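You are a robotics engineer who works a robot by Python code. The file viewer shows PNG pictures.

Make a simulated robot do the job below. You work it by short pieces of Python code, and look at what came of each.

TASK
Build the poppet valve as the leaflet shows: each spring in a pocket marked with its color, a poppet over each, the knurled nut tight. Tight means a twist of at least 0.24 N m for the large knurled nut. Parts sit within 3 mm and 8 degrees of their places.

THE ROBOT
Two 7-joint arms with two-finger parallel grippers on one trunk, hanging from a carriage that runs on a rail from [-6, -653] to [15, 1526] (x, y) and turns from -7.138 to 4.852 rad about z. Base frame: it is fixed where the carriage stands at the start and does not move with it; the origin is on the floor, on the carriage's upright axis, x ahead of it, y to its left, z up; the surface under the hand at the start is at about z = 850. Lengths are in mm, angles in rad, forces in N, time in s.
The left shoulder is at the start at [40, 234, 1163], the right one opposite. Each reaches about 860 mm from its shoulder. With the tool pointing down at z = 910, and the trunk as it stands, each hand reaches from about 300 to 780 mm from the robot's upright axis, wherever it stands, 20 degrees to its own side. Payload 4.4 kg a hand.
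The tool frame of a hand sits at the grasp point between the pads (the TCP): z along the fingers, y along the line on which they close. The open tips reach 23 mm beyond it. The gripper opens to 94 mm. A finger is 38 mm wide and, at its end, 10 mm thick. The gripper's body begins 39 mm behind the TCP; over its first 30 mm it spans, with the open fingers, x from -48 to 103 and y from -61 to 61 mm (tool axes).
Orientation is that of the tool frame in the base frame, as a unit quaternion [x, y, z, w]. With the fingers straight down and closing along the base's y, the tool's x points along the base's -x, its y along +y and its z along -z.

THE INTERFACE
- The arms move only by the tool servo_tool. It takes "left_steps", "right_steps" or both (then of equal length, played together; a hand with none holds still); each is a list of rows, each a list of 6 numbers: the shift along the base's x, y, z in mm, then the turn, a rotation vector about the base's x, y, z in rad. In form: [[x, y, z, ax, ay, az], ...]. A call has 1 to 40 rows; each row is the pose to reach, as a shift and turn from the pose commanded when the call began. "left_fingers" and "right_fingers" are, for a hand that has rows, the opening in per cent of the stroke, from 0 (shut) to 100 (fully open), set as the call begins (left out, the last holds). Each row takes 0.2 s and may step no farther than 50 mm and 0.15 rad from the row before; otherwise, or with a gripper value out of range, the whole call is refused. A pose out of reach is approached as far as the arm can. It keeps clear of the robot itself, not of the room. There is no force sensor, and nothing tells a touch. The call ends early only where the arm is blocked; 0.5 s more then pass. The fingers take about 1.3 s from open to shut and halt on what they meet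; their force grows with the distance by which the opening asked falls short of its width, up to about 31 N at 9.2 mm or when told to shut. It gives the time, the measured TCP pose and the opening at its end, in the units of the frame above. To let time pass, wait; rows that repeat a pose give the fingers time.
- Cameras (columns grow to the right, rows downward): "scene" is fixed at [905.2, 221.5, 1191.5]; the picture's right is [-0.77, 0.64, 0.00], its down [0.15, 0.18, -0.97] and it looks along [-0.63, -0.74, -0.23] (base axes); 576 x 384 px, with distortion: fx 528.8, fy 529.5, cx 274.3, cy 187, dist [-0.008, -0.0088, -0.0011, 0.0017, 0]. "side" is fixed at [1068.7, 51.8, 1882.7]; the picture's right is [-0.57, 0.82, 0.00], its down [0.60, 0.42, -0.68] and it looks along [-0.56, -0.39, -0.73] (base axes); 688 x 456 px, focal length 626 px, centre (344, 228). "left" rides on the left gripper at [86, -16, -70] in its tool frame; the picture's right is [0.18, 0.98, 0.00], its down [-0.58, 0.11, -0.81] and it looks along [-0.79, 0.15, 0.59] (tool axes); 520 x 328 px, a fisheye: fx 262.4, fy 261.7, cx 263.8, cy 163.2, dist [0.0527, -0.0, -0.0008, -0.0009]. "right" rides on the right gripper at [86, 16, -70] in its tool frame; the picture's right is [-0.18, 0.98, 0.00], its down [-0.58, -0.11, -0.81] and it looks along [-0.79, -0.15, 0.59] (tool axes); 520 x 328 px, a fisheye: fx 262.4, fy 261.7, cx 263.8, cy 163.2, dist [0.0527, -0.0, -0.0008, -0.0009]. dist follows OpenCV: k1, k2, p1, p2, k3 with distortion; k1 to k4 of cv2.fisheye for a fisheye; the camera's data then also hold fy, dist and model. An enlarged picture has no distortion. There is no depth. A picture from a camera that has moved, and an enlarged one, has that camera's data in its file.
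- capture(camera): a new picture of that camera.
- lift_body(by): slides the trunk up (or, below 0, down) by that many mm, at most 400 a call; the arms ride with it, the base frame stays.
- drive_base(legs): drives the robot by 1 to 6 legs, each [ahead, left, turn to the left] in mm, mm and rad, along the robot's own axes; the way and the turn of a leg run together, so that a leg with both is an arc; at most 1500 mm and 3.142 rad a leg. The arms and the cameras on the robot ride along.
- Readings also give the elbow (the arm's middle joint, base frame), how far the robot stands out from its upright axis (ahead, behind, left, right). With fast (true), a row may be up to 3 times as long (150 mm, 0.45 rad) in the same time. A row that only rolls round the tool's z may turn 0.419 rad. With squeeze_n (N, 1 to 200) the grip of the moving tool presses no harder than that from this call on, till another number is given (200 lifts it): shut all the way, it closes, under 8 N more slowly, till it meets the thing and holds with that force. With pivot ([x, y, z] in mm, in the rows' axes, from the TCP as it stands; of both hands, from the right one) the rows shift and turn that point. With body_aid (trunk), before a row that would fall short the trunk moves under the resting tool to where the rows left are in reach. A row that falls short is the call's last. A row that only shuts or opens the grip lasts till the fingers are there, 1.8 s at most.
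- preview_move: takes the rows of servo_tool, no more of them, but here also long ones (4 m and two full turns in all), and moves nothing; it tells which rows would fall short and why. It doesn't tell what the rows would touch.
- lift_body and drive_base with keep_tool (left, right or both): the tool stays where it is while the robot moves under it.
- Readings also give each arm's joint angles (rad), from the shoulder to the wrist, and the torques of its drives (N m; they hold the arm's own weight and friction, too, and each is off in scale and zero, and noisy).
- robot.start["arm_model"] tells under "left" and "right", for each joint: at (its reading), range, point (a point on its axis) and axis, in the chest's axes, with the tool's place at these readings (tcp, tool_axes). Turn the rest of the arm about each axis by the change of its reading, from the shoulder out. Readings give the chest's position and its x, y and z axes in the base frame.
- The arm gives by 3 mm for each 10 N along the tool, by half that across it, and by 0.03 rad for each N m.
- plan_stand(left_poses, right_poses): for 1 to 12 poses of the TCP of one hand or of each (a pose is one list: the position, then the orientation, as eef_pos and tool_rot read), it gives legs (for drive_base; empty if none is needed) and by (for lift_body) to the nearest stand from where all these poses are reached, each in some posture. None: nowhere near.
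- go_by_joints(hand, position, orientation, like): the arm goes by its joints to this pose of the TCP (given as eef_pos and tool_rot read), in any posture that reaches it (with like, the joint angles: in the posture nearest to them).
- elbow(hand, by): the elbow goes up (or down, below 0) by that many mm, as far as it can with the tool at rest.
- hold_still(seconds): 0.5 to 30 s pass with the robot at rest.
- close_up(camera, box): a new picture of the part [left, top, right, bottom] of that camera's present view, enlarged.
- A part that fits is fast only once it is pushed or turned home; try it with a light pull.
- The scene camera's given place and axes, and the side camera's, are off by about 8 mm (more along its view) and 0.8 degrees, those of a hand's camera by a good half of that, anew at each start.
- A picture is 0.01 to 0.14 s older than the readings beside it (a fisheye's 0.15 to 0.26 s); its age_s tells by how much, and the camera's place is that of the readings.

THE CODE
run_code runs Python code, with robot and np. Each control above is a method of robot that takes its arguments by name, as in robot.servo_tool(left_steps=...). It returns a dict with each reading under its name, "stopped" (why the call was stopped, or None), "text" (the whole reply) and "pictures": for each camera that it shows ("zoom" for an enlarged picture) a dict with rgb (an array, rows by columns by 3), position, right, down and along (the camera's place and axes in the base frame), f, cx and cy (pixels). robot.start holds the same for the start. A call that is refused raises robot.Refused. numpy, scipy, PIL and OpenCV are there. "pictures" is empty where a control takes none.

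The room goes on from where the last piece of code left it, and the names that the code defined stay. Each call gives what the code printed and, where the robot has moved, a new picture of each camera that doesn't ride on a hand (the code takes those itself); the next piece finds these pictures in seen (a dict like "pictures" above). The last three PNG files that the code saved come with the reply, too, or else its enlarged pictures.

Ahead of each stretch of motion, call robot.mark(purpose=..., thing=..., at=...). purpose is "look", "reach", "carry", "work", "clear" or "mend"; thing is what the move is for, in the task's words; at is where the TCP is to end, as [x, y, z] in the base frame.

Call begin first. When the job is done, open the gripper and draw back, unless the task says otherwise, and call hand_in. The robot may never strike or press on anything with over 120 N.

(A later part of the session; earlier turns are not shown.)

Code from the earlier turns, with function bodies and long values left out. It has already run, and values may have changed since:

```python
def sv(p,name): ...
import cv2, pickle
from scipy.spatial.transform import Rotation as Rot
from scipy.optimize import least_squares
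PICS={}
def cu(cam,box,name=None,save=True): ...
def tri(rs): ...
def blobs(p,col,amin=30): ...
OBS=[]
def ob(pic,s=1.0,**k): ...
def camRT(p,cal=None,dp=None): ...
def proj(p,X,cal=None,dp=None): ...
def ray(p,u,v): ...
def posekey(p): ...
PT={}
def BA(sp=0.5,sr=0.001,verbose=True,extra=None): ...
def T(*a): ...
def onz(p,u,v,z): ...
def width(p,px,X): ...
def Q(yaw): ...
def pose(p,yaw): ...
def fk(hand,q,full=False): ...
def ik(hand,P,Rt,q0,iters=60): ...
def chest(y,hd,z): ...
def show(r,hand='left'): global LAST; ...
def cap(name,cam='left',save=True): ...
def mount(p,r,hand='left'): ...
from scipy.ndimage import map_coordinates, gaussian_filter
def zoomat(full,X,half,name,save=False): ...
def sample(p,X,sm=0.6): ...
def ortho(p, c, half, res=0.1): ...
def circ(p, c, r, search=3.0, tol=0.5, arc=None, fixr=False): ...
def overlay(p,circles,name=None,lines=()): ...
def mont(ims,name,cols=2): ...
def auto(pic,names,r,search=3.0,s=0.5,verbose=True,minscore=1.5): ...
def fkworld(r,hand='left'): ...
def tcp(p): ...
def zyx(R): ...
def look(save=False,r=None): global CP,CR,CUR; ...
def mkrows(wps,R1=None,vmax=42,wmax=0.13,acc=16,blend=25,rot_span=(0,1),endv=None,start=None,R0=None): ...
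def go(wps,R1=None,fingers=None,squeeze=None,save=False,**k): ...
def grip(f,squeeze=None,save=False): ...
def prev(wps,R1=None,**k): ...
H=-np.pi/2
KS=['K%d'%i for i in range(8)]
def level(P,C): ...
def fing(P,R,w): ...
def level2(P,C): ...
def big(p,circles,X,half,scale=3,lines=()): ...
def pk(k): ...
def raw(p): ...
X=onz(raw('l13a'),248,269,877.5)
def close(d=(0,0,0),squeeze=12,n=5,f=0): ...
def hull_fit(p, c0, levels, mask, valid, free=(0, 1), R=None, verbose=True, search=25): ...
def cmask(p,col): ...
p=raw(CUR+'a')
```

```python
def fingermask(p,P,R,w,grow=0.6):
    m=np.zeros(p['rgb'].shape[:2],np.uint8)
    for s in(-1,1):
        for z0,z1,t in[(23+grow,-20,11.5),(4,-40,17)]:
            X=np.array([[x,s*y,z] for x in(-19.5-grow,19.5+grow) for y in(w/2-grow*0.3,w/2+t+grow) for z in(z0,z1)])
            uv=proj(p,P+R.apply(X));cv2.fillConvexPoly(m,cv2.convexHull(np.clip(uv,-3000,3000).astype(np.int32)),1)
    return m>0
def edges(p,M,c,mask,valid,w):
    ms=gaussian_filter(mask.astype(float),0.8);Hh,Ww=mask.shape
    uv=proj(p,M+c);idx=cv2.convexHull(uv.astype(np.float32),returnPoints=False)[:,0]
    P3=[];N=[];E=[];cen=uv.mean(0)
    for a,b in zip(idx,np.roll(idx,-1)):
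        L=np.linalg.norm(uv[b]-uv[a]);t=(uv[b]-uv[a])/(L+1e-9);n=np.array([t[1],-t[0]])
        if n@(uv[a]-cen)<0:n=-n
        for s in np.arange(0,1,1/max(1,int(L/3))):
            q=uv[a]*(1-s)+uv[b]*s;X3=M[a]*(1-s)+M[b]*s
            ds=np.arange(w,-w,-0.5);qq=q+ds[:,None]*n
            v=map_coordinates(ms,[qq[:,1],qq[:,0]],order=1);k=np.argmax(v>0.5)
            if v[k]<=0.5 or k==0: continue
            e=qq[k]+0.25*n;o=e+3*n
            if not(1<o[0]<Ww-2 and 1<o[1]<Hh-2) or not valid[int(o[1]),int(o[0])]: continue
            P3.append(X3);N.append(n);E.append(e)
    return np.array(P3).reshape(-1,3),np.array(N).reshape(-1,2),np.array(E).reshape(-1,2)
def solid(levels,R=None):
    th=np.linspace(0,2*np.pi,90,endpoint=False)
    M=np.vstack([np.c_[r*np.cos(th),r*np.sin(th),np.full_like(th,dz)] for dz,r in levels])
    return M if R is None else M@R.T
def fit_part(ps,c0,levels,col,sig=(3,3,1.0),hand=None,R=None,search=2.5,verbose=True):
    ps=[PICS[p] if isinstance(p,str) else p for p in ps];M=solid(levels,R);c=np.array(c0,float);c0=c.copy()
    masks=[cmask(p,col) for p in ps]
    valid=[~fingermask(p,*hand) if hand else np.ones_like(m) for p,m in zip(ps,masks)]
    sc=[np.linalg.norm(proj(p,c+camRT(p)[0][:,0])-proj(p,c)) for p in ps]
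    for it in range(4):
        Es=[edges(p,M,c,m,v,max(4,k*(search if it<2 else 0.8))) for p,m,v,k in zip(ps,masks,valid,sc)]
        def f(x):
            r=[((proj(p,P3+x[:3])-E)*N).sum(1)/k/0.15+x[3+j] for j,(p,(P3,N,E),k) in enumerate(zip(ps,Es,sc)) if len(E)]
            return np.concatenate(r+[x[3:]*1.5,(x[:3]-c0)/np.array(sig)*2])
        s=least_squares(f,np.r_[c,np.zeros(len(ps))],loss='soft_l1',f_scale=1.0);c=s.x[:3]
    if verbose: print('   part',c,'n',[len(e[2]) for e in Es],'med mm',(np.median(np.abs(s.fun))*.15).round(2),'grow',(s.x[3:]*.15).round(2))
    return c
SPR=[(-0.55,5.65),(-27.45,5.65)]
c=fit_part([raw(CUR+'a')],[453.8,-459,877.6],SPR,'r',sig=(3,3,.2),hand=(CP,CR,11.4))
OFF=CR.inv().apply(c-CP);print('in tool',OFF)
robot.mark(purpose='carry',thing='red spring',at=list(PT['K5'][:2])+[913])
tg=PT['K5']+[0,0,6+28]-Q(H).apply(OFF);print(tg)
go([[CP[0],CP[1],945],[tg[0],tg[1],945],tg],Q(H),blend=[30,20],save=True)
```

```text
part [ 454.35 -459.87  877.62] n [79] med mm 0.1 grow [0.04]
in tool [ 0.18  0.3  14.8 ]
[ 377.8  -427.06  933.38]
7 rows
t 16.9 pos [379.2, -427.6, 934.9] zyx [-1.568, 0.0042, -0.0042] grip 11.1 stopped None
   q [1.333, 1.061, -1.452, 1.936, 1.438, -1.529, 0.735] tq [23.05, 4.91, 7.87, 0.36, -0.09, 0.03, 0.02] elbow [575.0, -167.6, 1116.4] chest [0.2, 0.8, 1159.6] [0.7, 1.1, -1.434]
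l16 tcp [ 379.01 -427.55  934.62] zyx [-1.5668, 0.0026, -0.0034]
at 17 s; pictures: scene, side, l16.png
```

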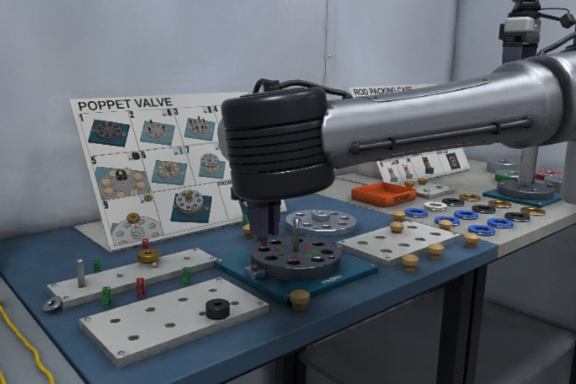

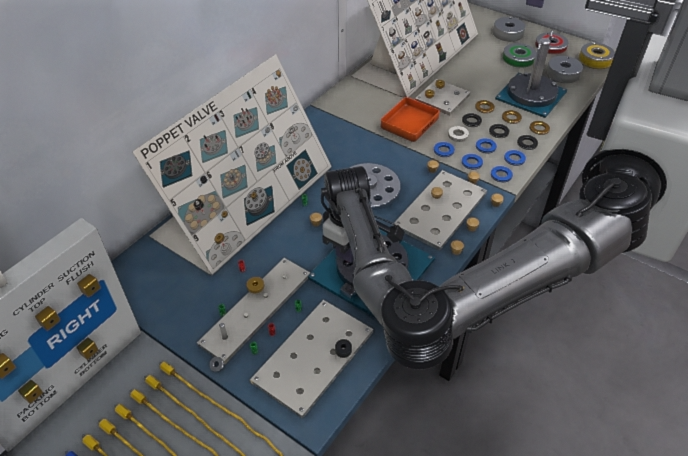

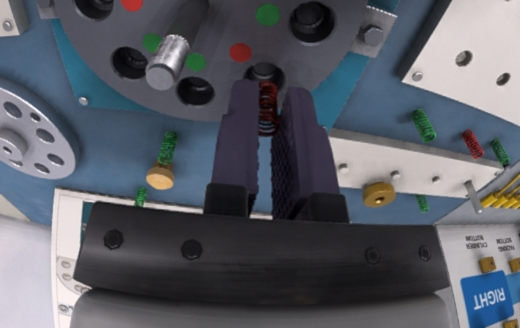

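```python
ALLD=['D%d'%i for i in range(8)]
def locate(names=ALLD,w=None,verbose=True,sp=0.7,sr=0.0012,rad=5.45,extra=()):
    p=PICS[CUR];p.pop('dp',None);w=LAST['left_grip_width'] if w is None else w
    fm=fingermask(p,CP,CR,w,0);got=[]
    for n,rd in [(n,rad) for n in names]+list(extra):
        u,v=proj(p,PT[n])
        if not(8<u<512 and 4<v<200) or fm[int(v),int(u)]: continue
        z=zoomat(CUR,PT[n],44,CUR+n);c,rr,e,sc=circ(z,PT[n],rd,2.5)
        ok=e<0.06 and abs(rr-rd)<0.2 and sc>1.8
        if verbose>1: print('   ',n,(c-PT[n])[:2],'r %.2f e %.3f sc %.1f'%(rr,e,sc),ok)
        if ok: got.append((n,z,proj(z,c)));OBS.append((CUR+n,n,*proj(z,c),1.0))
    if not got: print('   no landmarks');return None
    def f(x): return np.concatenate([(proj(z,PT[n],None,x)-uv)/1.2 for n,z,uv in got]+[x[:3]/sp,x[3:]/sr])
    s=least_squares(f,np.zeros(6),x_scale=[1]*3+[1e-3]*3,loss='soft_l1');p['dp']=s.x
    for n,z,uv in got: z['dp']=s.x
    if verbose: print('   located by',[g[0] for g in got],'dp',s.x[:3],s.x[3:]*1000,'res px',np.abs(s.fun[:-6]*1.2).max().round(1))
    return s.x
def truetcp():
    p=PICS[CUR];dp=p.get('dp',np.zeros(6));dR=Rot.from_rotvec(dp[3:]);o=np.array(p['position'])
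    return o+dp[:3]+dR.apply(CP-o),dR*CR
def gam(a,g=0.7): return (255*(np.asarray(a)/255.)**g).astype(np.uint8)
def held(levels,col,k,use_scene=True,sig=(2,2,.7),half=44,showit=True):
    P,R=truetcp();c0=P+R.apply(OFF);w=LAST['left_grip_width'];Rm=(R*Q(0).inv()).as_matrix()
    mid=c0+[0,0,(levels[0][0]+levels[-1][0])/2]
    a=zoomat(CUR,mid,half,CUR+'a');b=zoomat('scene0',mid,48,'s'+CUR)
    c1=fit_part([a],c0,levels,col,(2,2,.05),(P,R,w),Rm)
    c=fit_part([a,b],c0,levels,col,sig,(P,R,w),Rm) if use_scene else c1
    bot=c+Rm@[0,0,levels[-1][0]]
    print('   in tool',R.inv().apply(c-P),' bottom - target',bot-PT[k])
    if showit:
        cs=[(c+Rm@[0,0,dz],r) for dz,r in levels]+[(PT[k],11.4)]
        mont([gam(overlay(a,cs)),gam(overlay(b,cs))],'m.png')
    return c,bot
locate(verbose=2)
c,bot=held(SPR,'r','K5')
```

```text
D4 [ 0.38 -0.08] r 5.47 e 0.016 sc 4.3 True
    D5 [ 0.35 -0.09] r 5.45 e 0.017 sc 5.2 True
    D6 [ 0.31 -0.03] r 5.46 e 0.022 sc 3.2 True
    D7 [0.27 0.07] r 5.46 e 0.020 sc 2.8 True
   located by ['D4', 'D5', 'D6', 'D7'] dp [-0.33 -0.02 -0.16] [-0.05  0.28  0.46] res px 0.9
   part [ 378.91 -427.26  919.66] n [82] med mm 0.08 grow [-0.]
   part [ 378.77 -427.    919.82] n [81, 59] med mm 0.14 grow [ 0.02 -0.32]
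   in tool [ 0.54  0.14 14.64]  bottom - target [ 0.58 -0.05  7.79]
at 17 s; pictures: m.png
```

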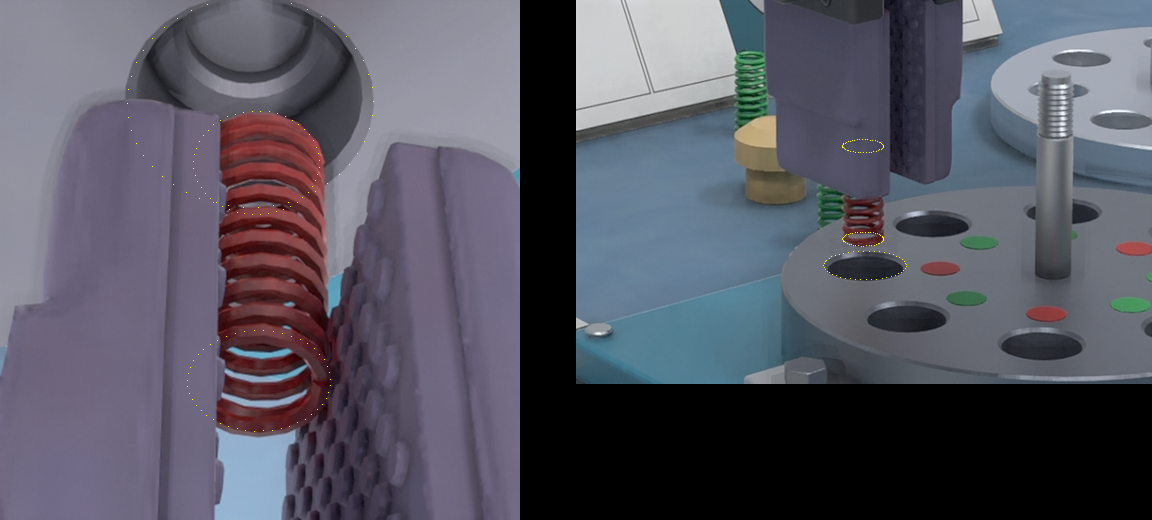

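```python
OFF=truetcp()[1].inv().apply(c-truetcp()[0])
d=PT['K5']+[0,0,-13.0+0.55]-bot;print(d)
go([CP+[d[0],d[1],-6],CP+d],None,vmax=9,acc=9,blend=4)
locate();c,bot=held(SPR,'r','K5',use_scene=False)
```

```text
[ -0.58   0.05 -20.24]
4 rows
t 18.0 pos [380.4, -429.3, 913.5] zyx [-1.568, 0.0042, -0.0042] grip 11.1 stopped None
   q [1.299, 1.056, -1.464, 1.925, 1.407, -1.494, 0.733] tq [22.74, 4.55, 7.29, 1.43, -0.22, 0.11, 0.1] elbow [576.3, -167.9, 1106.2] chest [0.1, 0.8, 1159.6] [0.7, 1.0, -1.434]
l17 tcp [ 378.04 -426.68  913.62] zyx [-1.5663, 0.0022, -0.0063]
   located by ['D0', 'D4', 'D6', 'D7'] dp [ 0.93 -0.36  0.58] [-0.21  0.04  0.39] res px 0.5
   part [ 380.26 -430.92  899.57] n [60] med mm 0.11 grow [0.01]
   in tool [-3.91  1.33 14.62]  bottom - target [  2.    -3.99 -12.46]
at 18 s; pictures: scene, side, m.png
```

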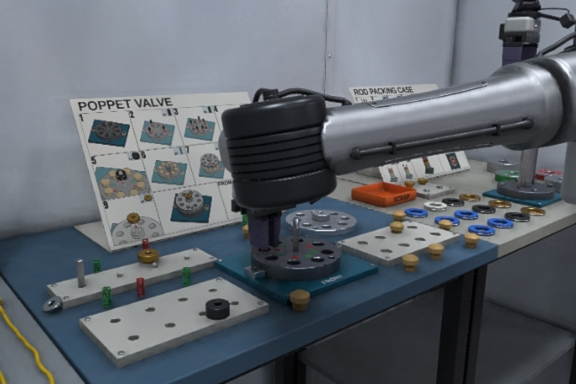

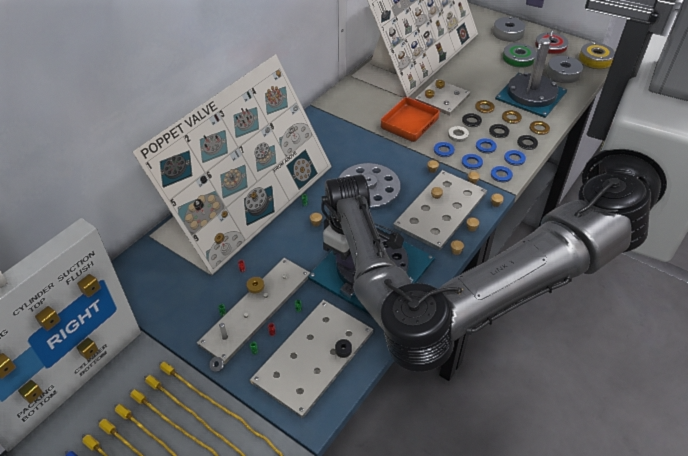

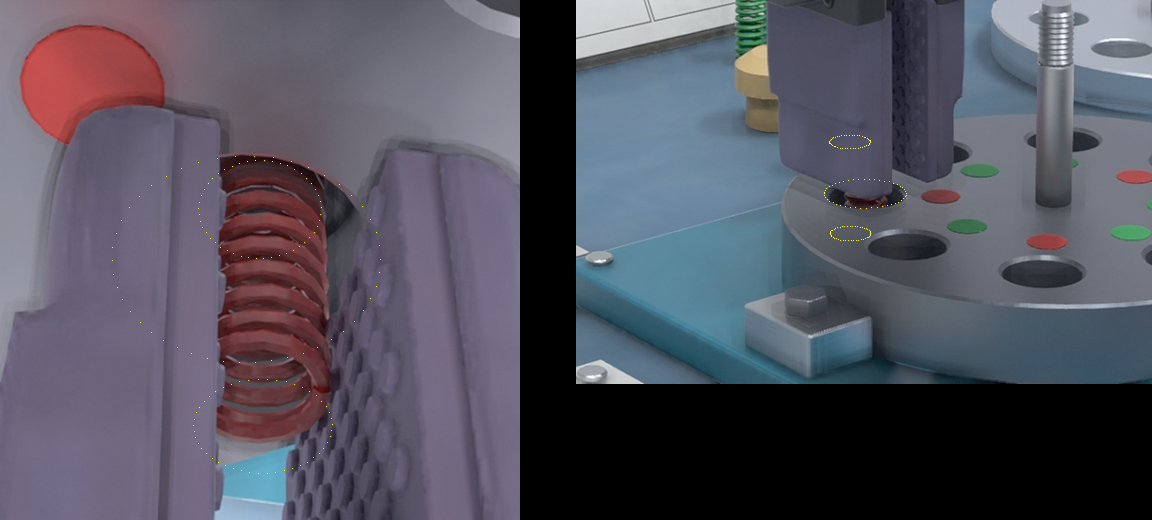

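```python
def leave(wps,R1,fingers,save=False,**k):
    rows=[[0.]*6]+mkrows(wps,R1,**k)
    r=robot.servo_tool(left_steps=rows,left_fingers=fingers);print(len(rows),'rows');show(r);look(save,r);return r
def seeSpring(k,col):
    a=zoomat(CUR,PT[k]+[0,0,-8],50,CUR+'a')
    c=fit_part([raw(a)],PT[k]+[0,0,0],SPR,col,sig=(3,3,.3),hand=(CP,CR,LAST['left_grip_width']),search=3.5)
    print('   spring - tcp',c-CP);return c,overlay(raw(a),[(c+[0,0,dz],r) for dz,r in SPR])
def baseview(name='sb'):
    z=cu('scene',[248,222,344,286],name,False);return z
def springcheck():
    z=baseview();return gam(overlay(z,[(PT[k]+[0,0,13.5],5.65) for k in KS]))
for k in ['R1','R2','R3','G1','G2','G3','G4','G5']: PT[k][2]=877.8
S=PT['R1'];robot.mark(purpose='reach',thing='red spring',at=[S[0],S[1],892])
leave([[CP[0],CP[1],940],[S[0],S[1],940],[S[0],S[1],891.5]],Q(H),30,blend=[14,30])
c,im=seeSpring('R1','r');mont([gam(im),springcheck()],'m.png')
```

```text
11 rows
t 21.1 pos [588.5, -459.9, 891.4] zyx [-1.568, 0.0, -0.0028] grip 28.0 stopped None
   q [1.265, 1.134, -1.442, 1.365, 1.477, -1.4, 0.094] tq [24.42, 7.45, 8.48, 0.63, -0.17, -0.11, 0.11] elbow [585.4, -139.6, 1112.1] chest [0.8, 0.1, 1164.5] [0.7, 1.0, -1.434]
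l18 tcp [ 586.64 -459.77  891.12] zyx [-1.5677, -0.0003, -0.0004]
   part [ 585.26 -458.85  877.33] n [218] med mm 0.09 grow [-0.09]
   spring - tcp [ -1.38   0.92 -13.79]
at 21 s; pictures: scene, side, m.png
```

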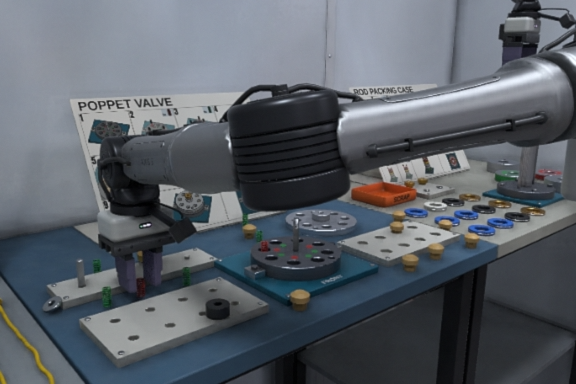

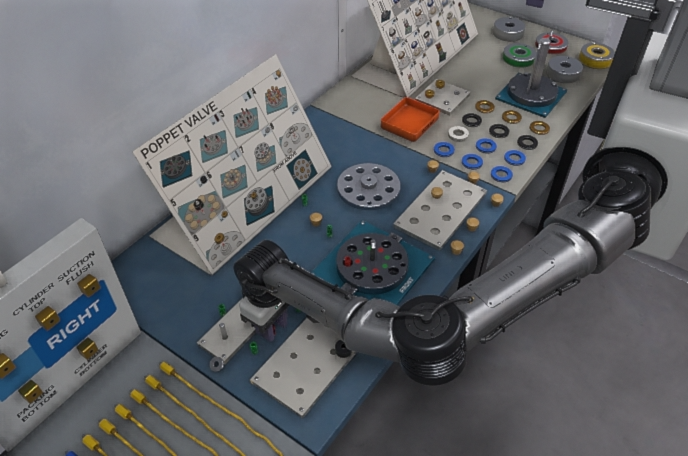

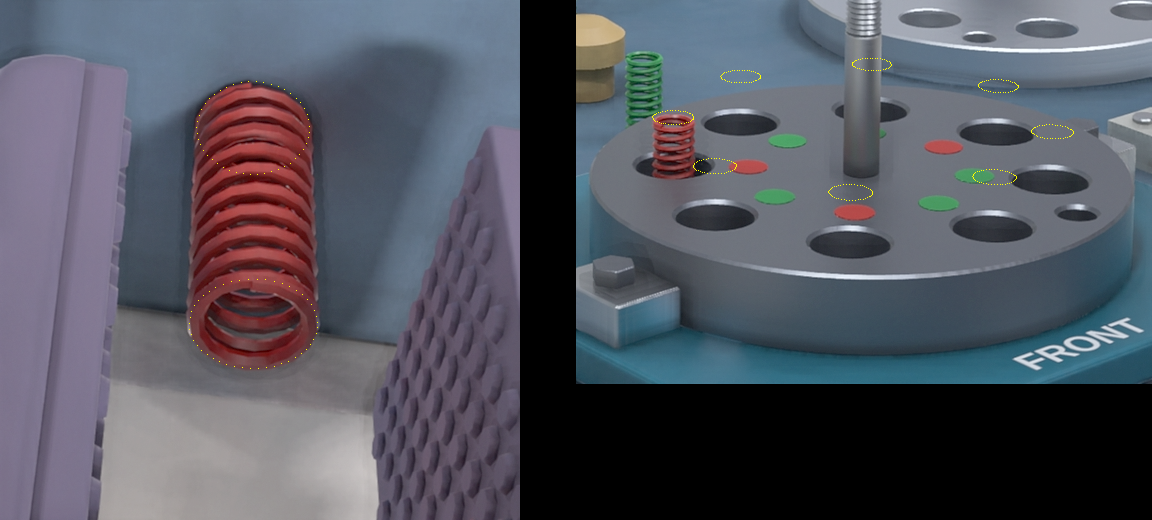

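```python
def takeSpring(c,col,k,via=(),zc=945):
    global OFF
    d=c-CP;close((d[0]*0.8,0,0),12,n=4)
    w=LAST['left_grip_width'];assert 10<w<12.5,w
    a=zoomat(CUR,c+[0,0,-10],46,CUR+'a')
    c2=fit_part([raw(a)],[CP[0],c[1],877.7],SPR,col,sig=(3,3,.2),hand=(CP,CR,w))
    OFF=CR.inv().apply(c2-CP);print('   in tool',OFF);assert abs(OFF[1])<1.2 and abs(OFF[0])<4
    tg=PT[k]+[0,0,6+28]-Q(H).apply(OFF)
    robot.mark(purpose='carry',thing=('red' if col=='r' else 'green')+' spring',at=[tg[0],tg[1],913])
    go([[CP[0],CP[1],zc]]+list(via)+[[tg[0],tg[1],zc],tg],Q(H),blend=[30]+[40]*len(via)+[18])
    locate();return held(SPR,col,k)
c,bot=takeSpring(c,'r','K3')
```

```text
t 22.4 pos [586.6, -459.5, 890.8] zyx [-1.568, 0.0, 0.0] grip 12.6 stopped None
   q [1.265, 1.138, -1.442, 1.372, 1.475, -1.4, 0.096] tq [23.2, 7.66, 7.54, -0.39, -0.15, 0.0, 0.19] elbow [584.9, -137.0, 1110.8] chest [0.9, -0.0, 1164.5] [0.7, 1.0, -1.434]
l19 tcp [ 586.05 -457.77  891.94] zyx [-1.5674, -0.0017, -0.0005]
Traceback (most recent call last):
  File "code37", line 13, in <module>
    c,bot=takeSpring(c,'r','K3')
          ~~~~~~~~~~^^^^^^^^^^^^
  File "code37", line 5, in takeSpring
    w=LAST['left_grip_width'];assert 10<w<12.5,w
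                                     ^^^^^^^^^
AssertionError: 12.6
at 22 s; pictures: scene, side
```

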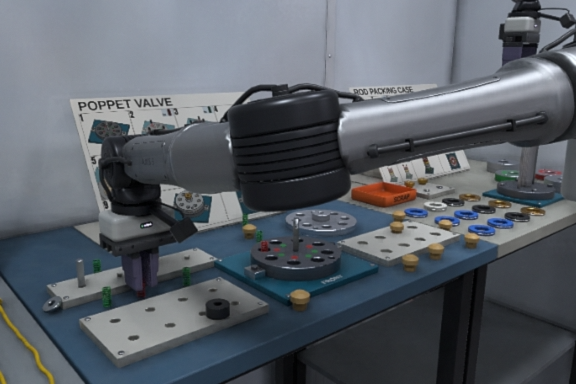

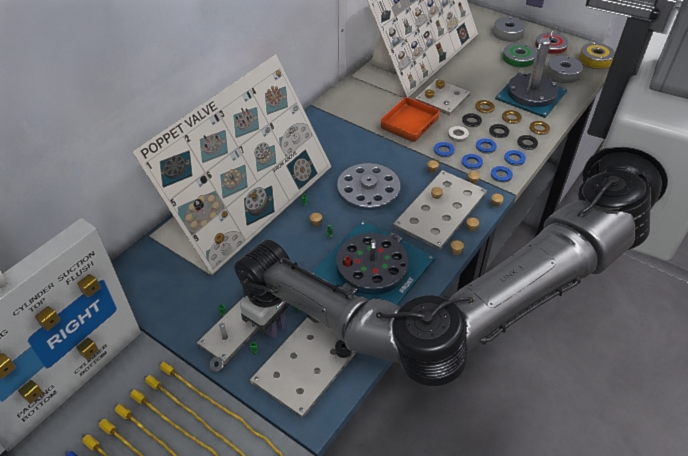

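```python
a=zoomat(CUR,c+[0,0,-10],46,CUR+'a')
c2=fit_part([raw(a)],[CP[0],c[1],877.7],SPR,'r',sig=(3,3,.2),hand=(CP,CR,11.6));print(CR.inv().apply(c2-CP))
mont([gam(overlay(a,[(c2+[0,0,dz],r) for dz,r in SPR],lines=fing(CP,CR,13))),gam(PICS['l16a']['rgb'])],'m.png')
```

```text
part [ 586.9  -459.16  877.68] n [75] med mm 0.12 grow [-0.08]
[-1.37  0.85 14.26]
at 22 s; pictures: m.png
```

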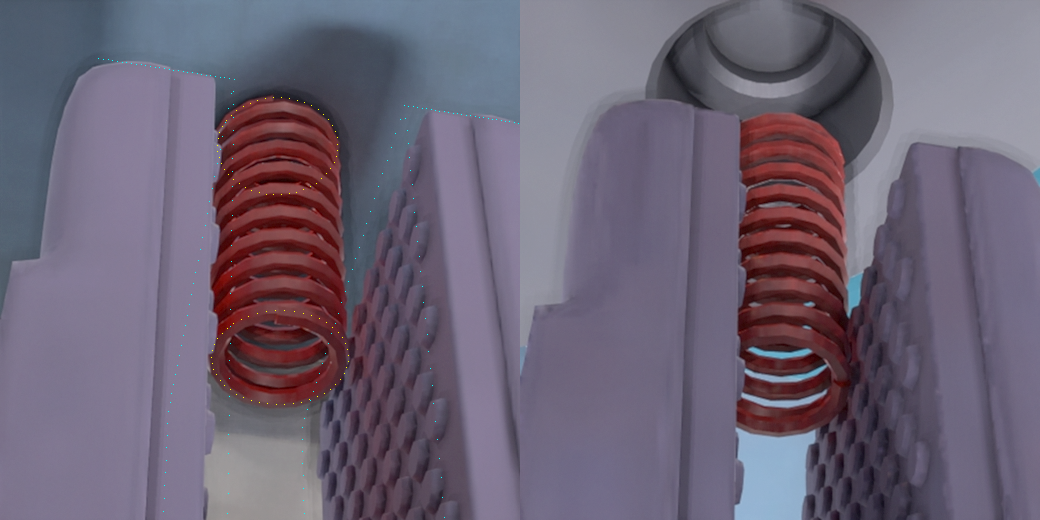

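```python
look()
a=zoomat(CUR,c+[0,0,-10],46,CUR+'a')
c2=fit_part([raw(a)],[CP[0],c[1],877.7],SPR,'r',sig=(3,3,.2),hand=(CP,CR,11.4));print(CR.inv().apply(c2-CP))
mont([gam(overlay(a,[(c2+[0,0,dz],r) for dz,r in SPR],lines=fing(CP,CR,13))),gam(PICS['l16a']['rgb'])],'m.png')
```

```text
l20 tcp [ 586.05 -457.77  891.94] zyx [-1.5674, -0.0017, -0.0005]
   part [ 586.9  -459.14  877.68] n [74] med mm 0.09 grow [-0.09]
[-1.36  0.85 14.26]
at 22 s; pictures: m.png
```

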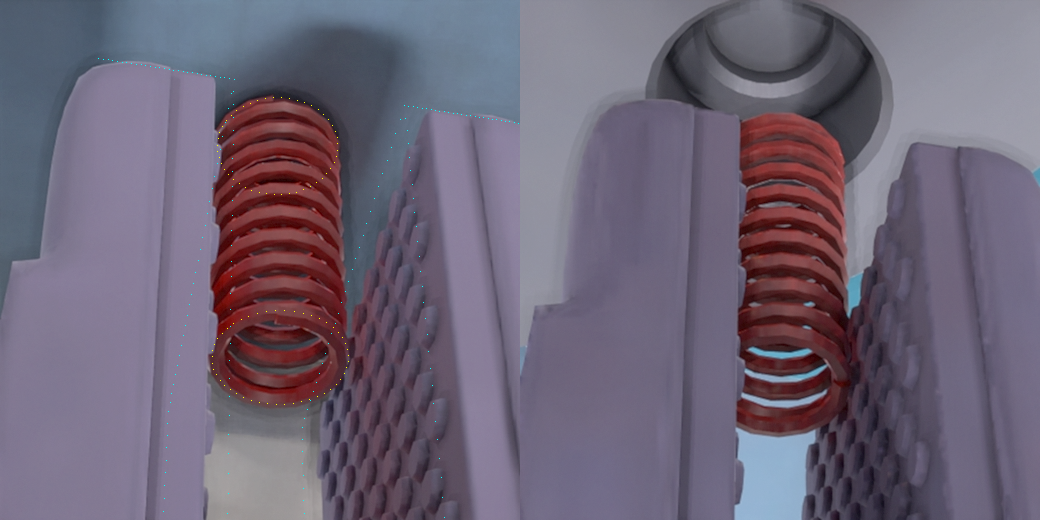

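```python
def carrySpring(c,col,k,via=(),zc=945):
    global OFF
    w=LAST['left_grip_width'];assert 10<w<12,w
    a=zoomat(CUR,c+[0,0,-10],46,CUR+'a')
    c2=fit_part([raw(a)],[CP[0],c[1],877.7],SPR,col,sig=(3,3,.2),hand=(CP,CR,w))
    OFF=CR.inv().apply(c2-CP);print('   in tool',OFF);assert abs(OFF[1])<1.2 and abs(OFF[0])<4
    tg=PT[k]+[0,0,6+28]-Q(H).apply(OFF)
    robot.mark(purpose='carry',thing=('red' if col=='r' else 'green')+' spring',at=[tg[0],tg[1],913])
    go([[CP[0],CP[1],zc]]+list(via)+[[tg[0],tg[1],zc],tg],Q(H),blend=[30]+[40]*len(via)+[18])
    locate();return held(SPR,col,k)
r=robot.hold_still(seconds=0.5);show(r);look()
c,bot=carrySpring(c,'r','K3')
```

```text
t 22.9 pos [586.6, -459.5, 890.8] zyx [-1.5708, 0.0, 0.0] grip 10.9 stopped None
   q [1.265, 1.138, -1.44, 1.372, 1.475, -1.4, 0.096] tq [23.28, 7.45, 7.27, 0.45, -0.09, -0.03, 0.18] elbow [584.9, -137.0, 1110.8] chest [0.9, -0.0, 1164.5] [0.7, 1.0, -1.434]
l21 tcp [ 585.95 -457.69  891.94] zyx [-1.5687, -0.0017, -0.0005]
   part [ 586.32 -459.16  877.68] n [73] med mm 0.1 grow [-0.07]
   in tool [-1.45  0.38 14.26]
10 rows
t 25.3 pos [379.1, -353.5, 933.6] zyx [-1.568, 0.0, 0.0] grip 10.9 stopped None
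   q [1.274, 1.22, -1.44, 2.185, 1.403, -1.508, 0.824] tq [17.95, 5.58, 7.3, 0.55, -0.08, 0.09, 0.08] elbow [597.7, -111.9, 1120.5] chest [0.5, 0.0, 1161.2] [0.7, 1.0, -1.434]
l22 tcp [ 379.81 -351.13  934.2 ] zyx [-1.5681, -0.001, 0.001]
   located by ['D0', 'D1', 'D2', 'D7'] dp [-0.51 -0.34 -0.04] [-0.02  0.08 -0.04] res px 0.5
   part [ 379.54 -352.79  919.9 ] n [79] med mm 0.08 grow [-0.1]
   part [ 379.4  -352.28  920.3 ] n [79, 60] med mm 0.1 grow [-0.12 -0.22]
   in tool [-0.8   0.09 13.86]  bottom - target [0.66 1.03 8.27]
at 25 s; pictures: scene, side, m.png
```

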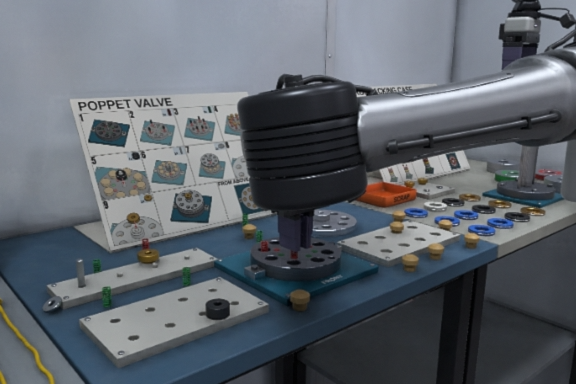

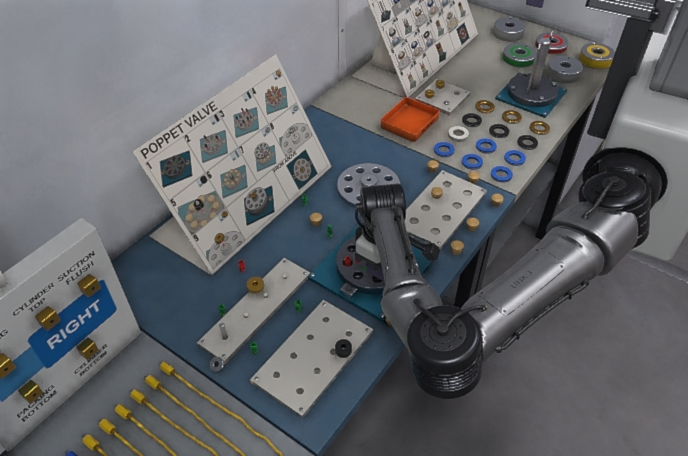

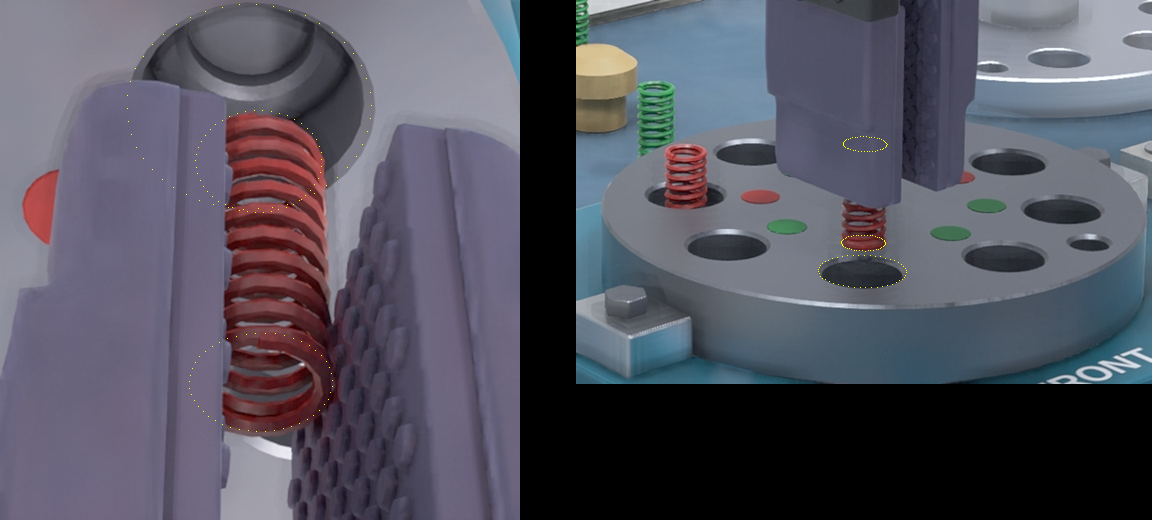

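```python
def lower(c,bot,k,depth=-13.0):
    global OFF
    P,R=truetcp();OFF=R.inv().apply(c-P)
    d=PT[k]+[0,0,depth+0.55]-bot
    go([CP+[d[0],d[1],-6],CP+d],None,vmax=9,acc=9,blend=4)
    return inpocket(k)
def inpocket(k):
    locate();P,R=truetcp();c=P+R.apply(OFF);bot=P+R.apply(OFF+[0,0,28]);e=bot-PT[k];print('   bottom - pocket',e)
    a=zoomat(CUR,c+[0,0,-10],46,CUR+'a');mont([gam(overlay(a,[(c+[0,0,-.55],5.65),(PT[k],11.4)]))],'m.png',1)
    return e
e=lower(c,bot,'K3')
```

```text
4 rows
t 26.3 pos [378.4, -354.3, 911.4] zyx [-1.5708, 0.0, 0.0] grip 10.9 stopped None
   q [1.236, 1.208, -1.457, 2.168, 1.36, -1.471, 0.824] tq [17.03, 6.62, 6.78, 1.55, -0.17, 0.26, 0.1] elbow [596.1, -111.1, 1111.3] chest [0.6, 0.1, 1161.3] [0.7, 1.1, -1.434]
l23 tcp [ 378.42 -353.79  912.23] zyx [-1.5691, -0.0016, -0.0003]
   located by ['D0', 'D1', 'D2', 'D7'] dp [-0.08 -0.04  1.93] [-0.36  0.15  0.04] res px 0.5
   bottom - pocket [ -0.35  -1.39 -12.25]
at 26 s; pictures: scene, side, m.png
```

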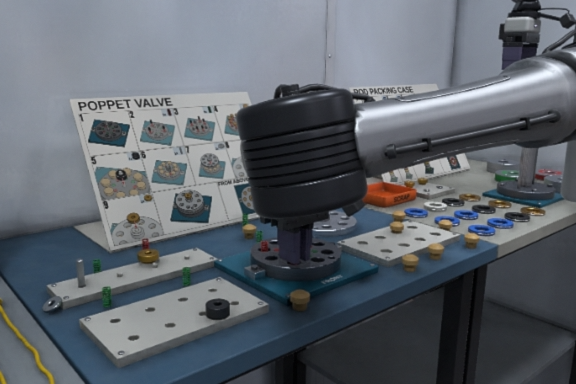

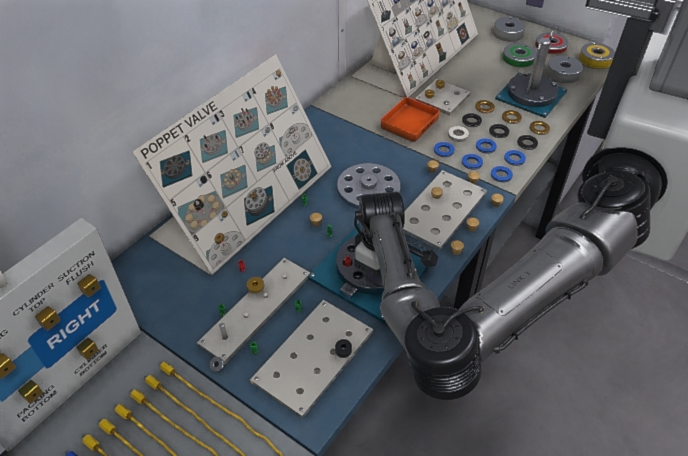

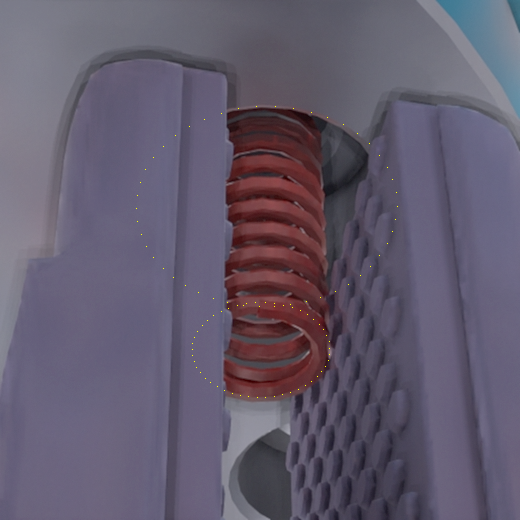

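```python
def nudge(d,rot=(0,0,0)):
    r=robot.servo_tool(left_steps=[list(map(float,d))+list(map(float,rot))]);show(r);look(False,r);return r
nudge((0.3,1.4,-0.6));e=inpocket('K3')
```

```text
t 26.7 pos [379.3, -353.0, 911.5] zyx [-1.568, 0.0, 0.0] grip 10.9 stopped None
   q [1.234, 1.21, -1.459, 2.169, 1.356, -1.47, 0.826] tq [17.79, 5.91, 7.01, 2.3, -0.03, 0.13, 0.13] elbow [596.1, -111.1, 1111.3] chest [0.6, 0.0, 1161.2] [0.7, 1.0, -1.434]
l24 tcp [ 377.54 -352.39  911.46] zyx [-1.5683, -0.0004, 0.0018]
   located by ['D0', 'D1', 'D2', 'D7'] dp [ 0.89 -0.85  0.77] [-0.43 -0.04 -0.01] res px 0.7
   bottom - pocket [ -0.16  -0.76 -14.17]
at 27 s; pictures: scene, side, m.png
```

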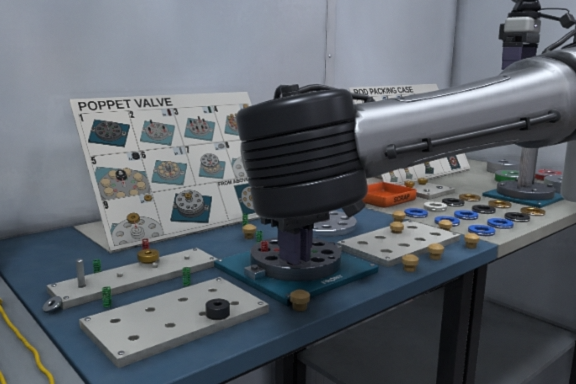

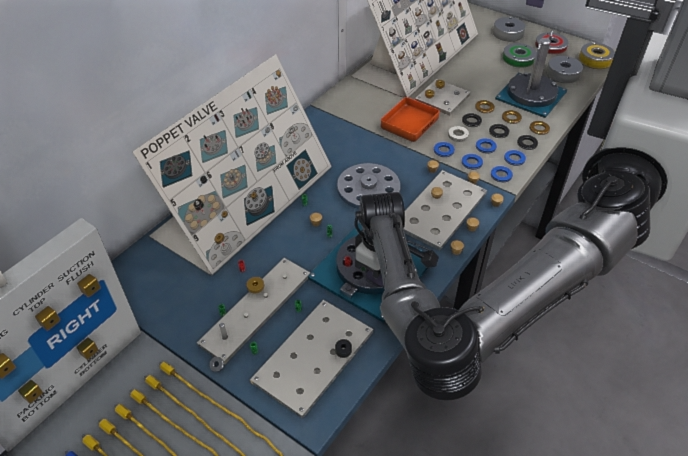

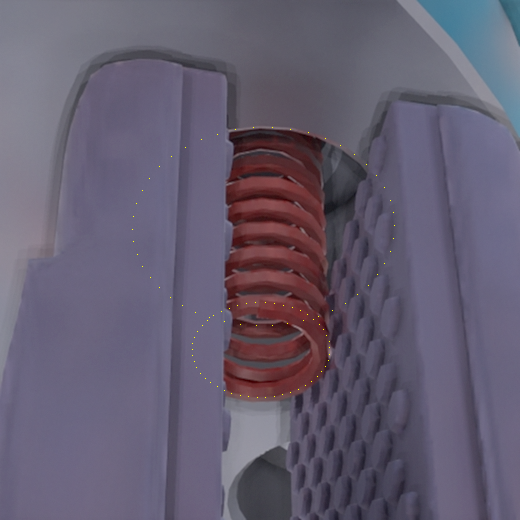

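```python
S=PT['R3'];robot.mark(purpose='reach',thing='red spring',at=[S[0],S[1],892])
leave([[CP[0],CP[1],940],[S[0],S[1],940],[S[0],S[1],891.8]],Q(H),30,blend=[14,30])
c,im=seeSpring('R3','r');mont([gam(im),springcheck()],'m.png')
```

```text
13 rows
t 30.2 pos [498.4, -614.7, 891.3] zyx [-1.5765, -0.0014, 0.0014] grip 28.2 stopped None
   q [1.349, 0.635, -1.429, 0.808, 1.435, -1.454, 0.021] tq [33.78, 4.9, 5.96, 0.71, -0.28, 0.12, 0.17] elbow [477.1, -291.6, 1093.4] chest [-0.7, -0.1, 1161.4] [0.7, 1.0, -1.434]
l25 tcp [ 498.19 -611.87  891.08] zyx [-1.5794, -0.0006, 0.0019]
   part [ 499.76 -612.09  877.78] n [220] med mm 0.07 grow [-0.08]
   spring - tcp [  1.57  -0.22 -13.3 ]
at 30 s; pictures: scene, side, m.png
```

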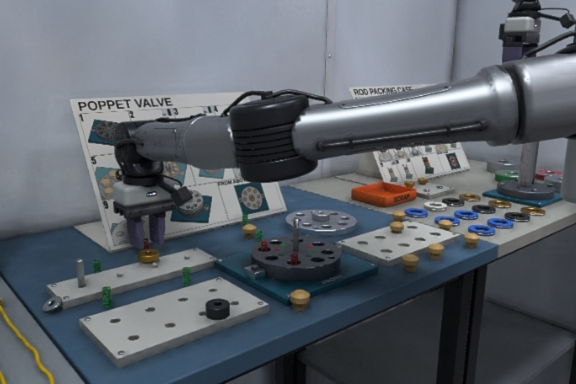

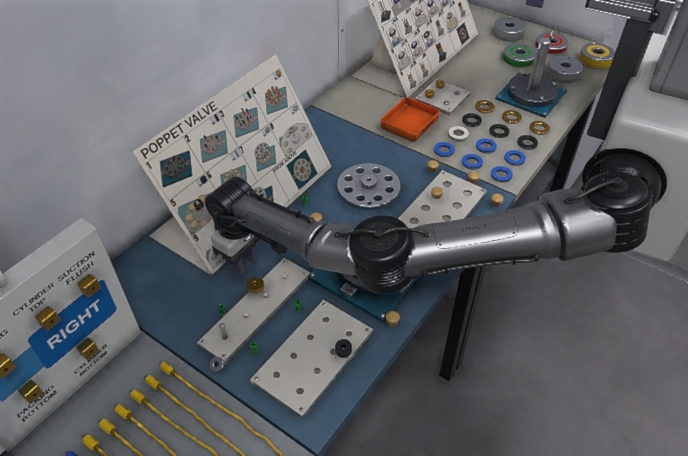

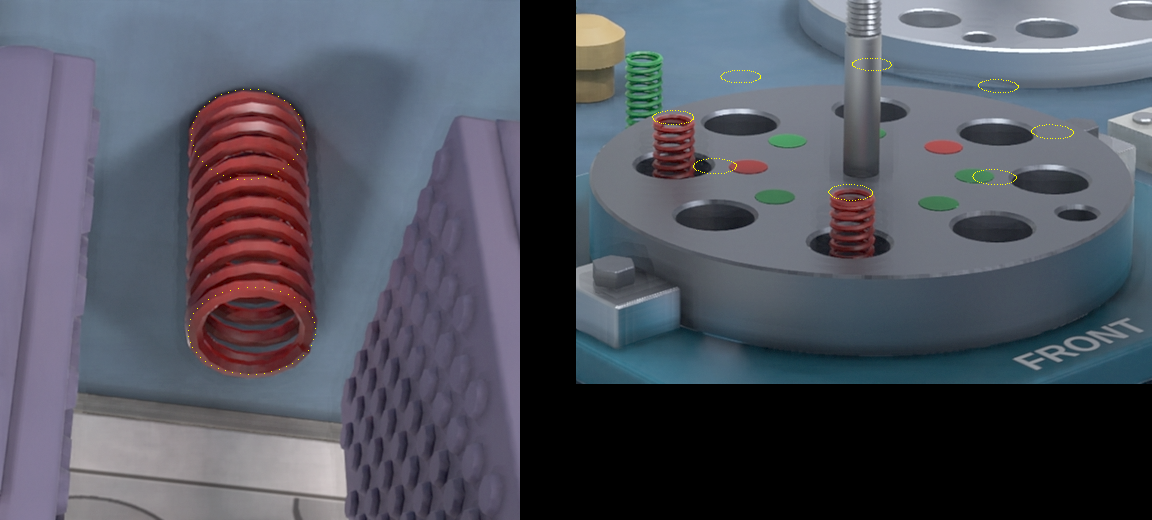

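```python
grip(0,12)
c,bot=carrySpring(c,'r','K0',via=[[305,-470,955]],zc=955)
```

```text
t 31.9 pos [498.4, -614.7, 891.2] zyx [-1.5765, -0.0014, 0.0014] grip 11.2 stopped None
   q [1.349, 0.635, -1.429, 0.808, 1.435, -1.454, 0.021] tq [34.11, 3.94, 5.41, 1.26, -0.11, -0.07, 0.04] elbow [477.1, -291.6, 1093.4] chest [-0.7, -0.2, 1161.4] [0.7, 1.0, -1.434]
l26 tcp [ 498.2  -611.88  890.99] zyx [-1.5794, -0.0007, 0.002]
   part [ 498.38 -613.12  877.71] n [74] med mm 0.08 grow [0.]
   in tool [-1.23  0.16 13.28]
13 rows
t 34.9 pos [293.0, -390.0, 931.7] zyx [-1.5708, 0.0, 0.0] grip 11.2 stopped None
   q [1.306, 0.962, -1.456, 2.143, 1.389, -1.566, 1.035] tq [22.49, 3.8, 7.32, 1.34, 0.0, -0.02, 0.08] elbow [557.6, -201.6, 1101.5] chest [-0.7, -0.2, 1161.1] [0.7, 1.0, -1.434]
l27 tcp [ 291.57 -388.1   931.04] zyx [-1.5706, -0.0015, 0.0008]
   located by ['D1', 'D2', 'D3', 'D4'] dp [ 0.77 -0.16  1.56] [-0.21 -0.22  0.63] res px 0.8
   part [ 292.46 -389.53  919.34] n [79] med mm 0.06 grow [0.02]
   part [ 292.41 -389.41  919.44] n [81, 49] med mm 0.09 grow [ 0.02 -0.32]
   in tool [-1.13 -0.01 13.18]  bottom - target [ 2.77 -0.15  7.41]
at 35 s; pictures: scene, side, m.png
```

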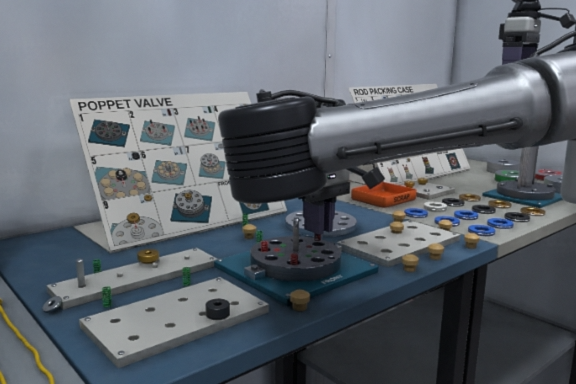

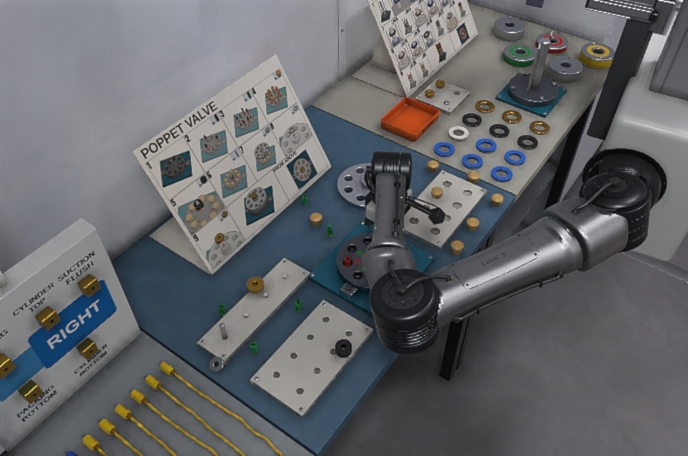

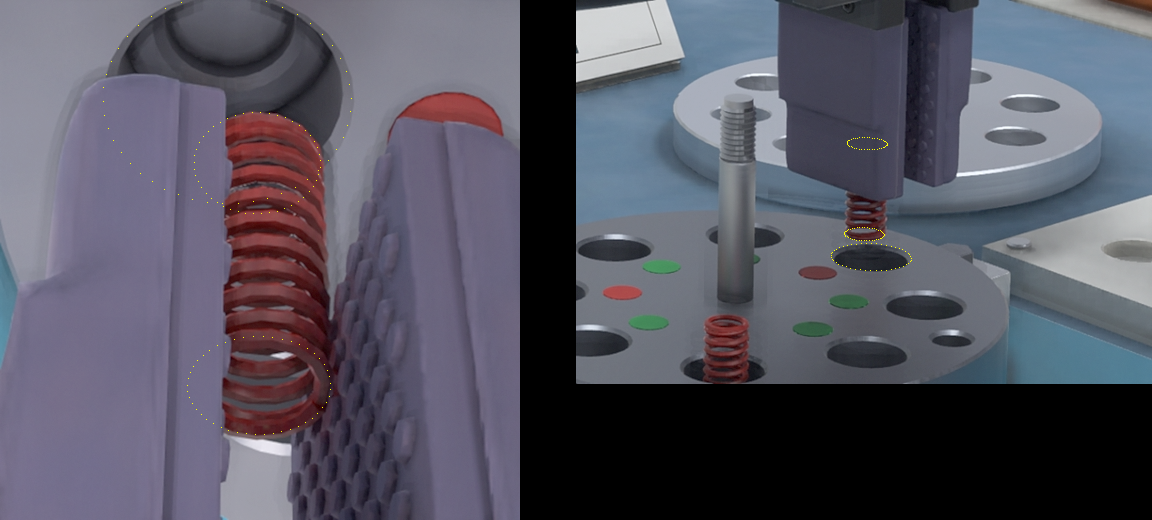

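```python
SUM=np.zeros(3);SUMR=Rot.identity();OFFS=[CP.copy()];OFFR=[CR]
def servo(rows,**kw):
    global SUM,SUMR
    r=robot.servo_tool(left_steps=rows,**kw)
    SUM=SUM+np.array(rows[-1][:3]);SUMR=Rot.from_rotvec(rows[-1][3:])*SUMR
    print(len(rows),'rows');show(r);look(False,r)
    if r['stopped']: print('STOPPED',r['text'][:300])
    OFFS.append((CP+np.array(r['left_eef_pos']))/2-SUM);OFFR.append(SUMR.inv()*CR)
    return r
def cmd():
    return SUM+np.median(OFFS[-25:],0), SUMR*Rot.concatenate(OFFR[-25:]).mean()
def kws(fingers,squeeze):
    kw={}
    if fingers is not None: kw['left_fingers']=fingers
    if squeeze is not None: kw['squeeze_n']=squeeze
    return kw
def go(wps,R1=None,fingers=None,squeeze=None,lead=0,**k):
    P0,R0=cmd();return servo([[0.]*6]*lead+mkrows(wps,R1,start=P0,R0=R0,**k),**kws(fingers,squeeze))
def gorel(ds,R1=None,fingers=None,squeeze=None,lead=0,**k):
    return servo([[0.]*6]*lead+mkrows(ds,R1,start=np.zeros(3),R0=Rot.identity(),**k),**kws(fingers,squeeze))
def leave(wps,R1,fingers,**k): return go(wps,R1,fingers,lead=1,**k)
def grip(f,squeeze=None): return servo([[0.]*6],**kws(f,squeeze))
def nudge(d,rot=(0,0,0)): return servo([list(map(float,d))+list(map(float,rot))])
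def up(z): P=cmd()[0];return [P[0],P[1],z]
def lower(c,bot,k,depth=-12.6):
    global OFF
    P,R=truetcp();OFF=R.inv().apply(c-P)
    d=PT[k]+[0,0,depth+0.55]-bot
    gorel([[d[0],d[1],-6],d],None,vmax=9,acc=9,blend=4)
    return inpocket(k)
def carrySpring(c,col,k,via=(),zc=955):
    global OFF
    w=LAST['left_grip_width'];assert 10<w<12,w
    a=zoomat(CUR,c+[0,0,-10],46,CUR+'a')
    c2=fit_part([raw(a)],[CP[0],c[1],877.7],SPR,col,sig=(3,3,.2),hand=(CP,CR,w))
    OFF=CR.inv().apply(c2-CP);print('   in tool',OFF);assert abs(OFF[1])<1.2 and abs(OFF[0])<4
    tg=PT[k]+[0,0,5+28]-Q(H).apply(OFF)
    robot.mark(purpose='carry',thing=('red' if col=='r' else 'green')+' spring',at=[tg[0],tg[1],913])
    go([up(zc)]+list(via)+[[tg[0],tg[1],zc],tg],Q(H),blend=[35]+[40]*len(via)+[16])
    locate();return held(SPR,col,k)
e=lower(c,bot,'K0')
```

```text
4 rows
t 36.0 pos [288.8, -388.5, 912.2] zyx [-1.5708, 0.0, 0.0] grip 11.2 stopped None
   q [1.285, 0.949, -1.494, 2.135, 1.349, -1.529, 1.044] tq [22.53, 3.75, 7.48, 2.04, -0.09, 0.01, 0.05] elbow [553.0, -197.2, 1099.2] chest [-1.2, -0.6, 1160.2] [0.7, 1.0, -1.434]
l28 tcp [ 288.05 -386.64  914.31] zyx [-1.5704, 0.0022, 0.0002]
   located by ['D1', 'D2', 'D3', 'D4'] dp [-0.24 -0.75 -0.54] [-0.03  0.38  0.22] res px 0.6
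   bottom - pocket [ -1.88   0.88 -11.99]
at 36 s; pictures: scene, side, m.png
```

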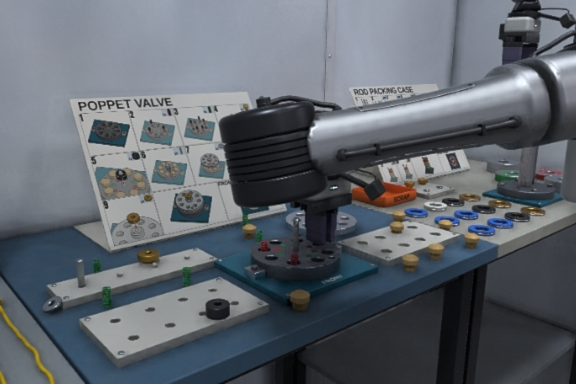

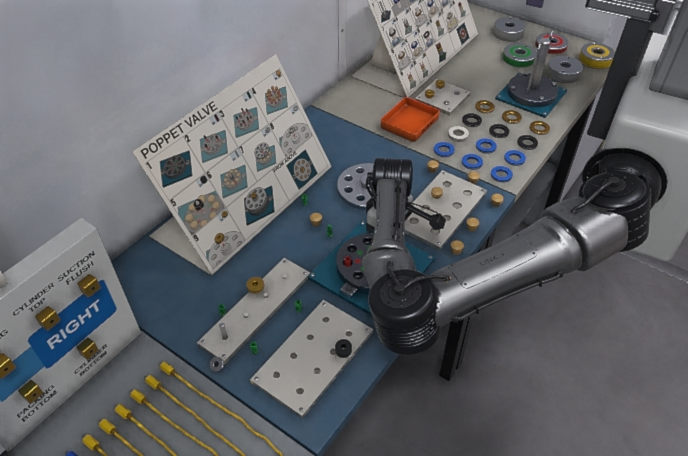

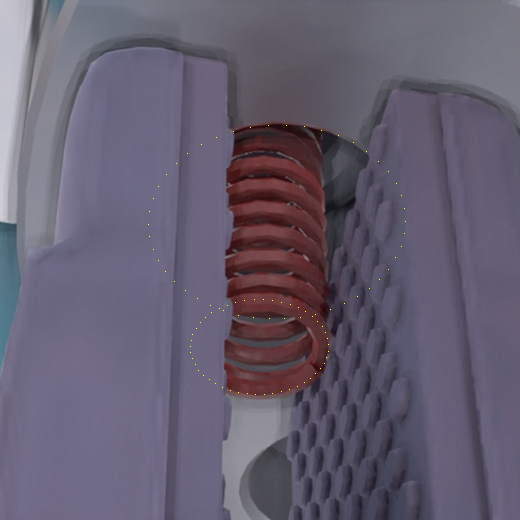

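```python
nudge((1.7,-0.8,-0.5));e=inpocket('K0')
```

```text
1 rows
t 36.7 pos [290.5, -390.1, 911.8] zyx [-1.5708, 0.0, 0.0] grip 11.2 stopped None
   q [1.285, 0.951, -1.492, 2.129, 1.349, -1.527, 1.038] tq [22.94, 4.76, 7.48, 2.08, -0.05, 0.07, 0.12] elbow [553.0, -197.2, 1099.2] chest [-1.3, -0.6, 1160.2] [0.7, 1.0, -1.434]
l29 tcp [ 289.42 -389.01  912.09] zyx [-1.5701, -0.0002, -0.0019]
   located by ['D1', 'D2', 'D3', 'D4'] dp [-0.36  0.51  0.23] [ 0.01 -0.01  0.35] res px 0.5
   bottom - pocket [ -0.65  -0.32 -13.44]
at 37 s; pictures: scene, side, m.png
```

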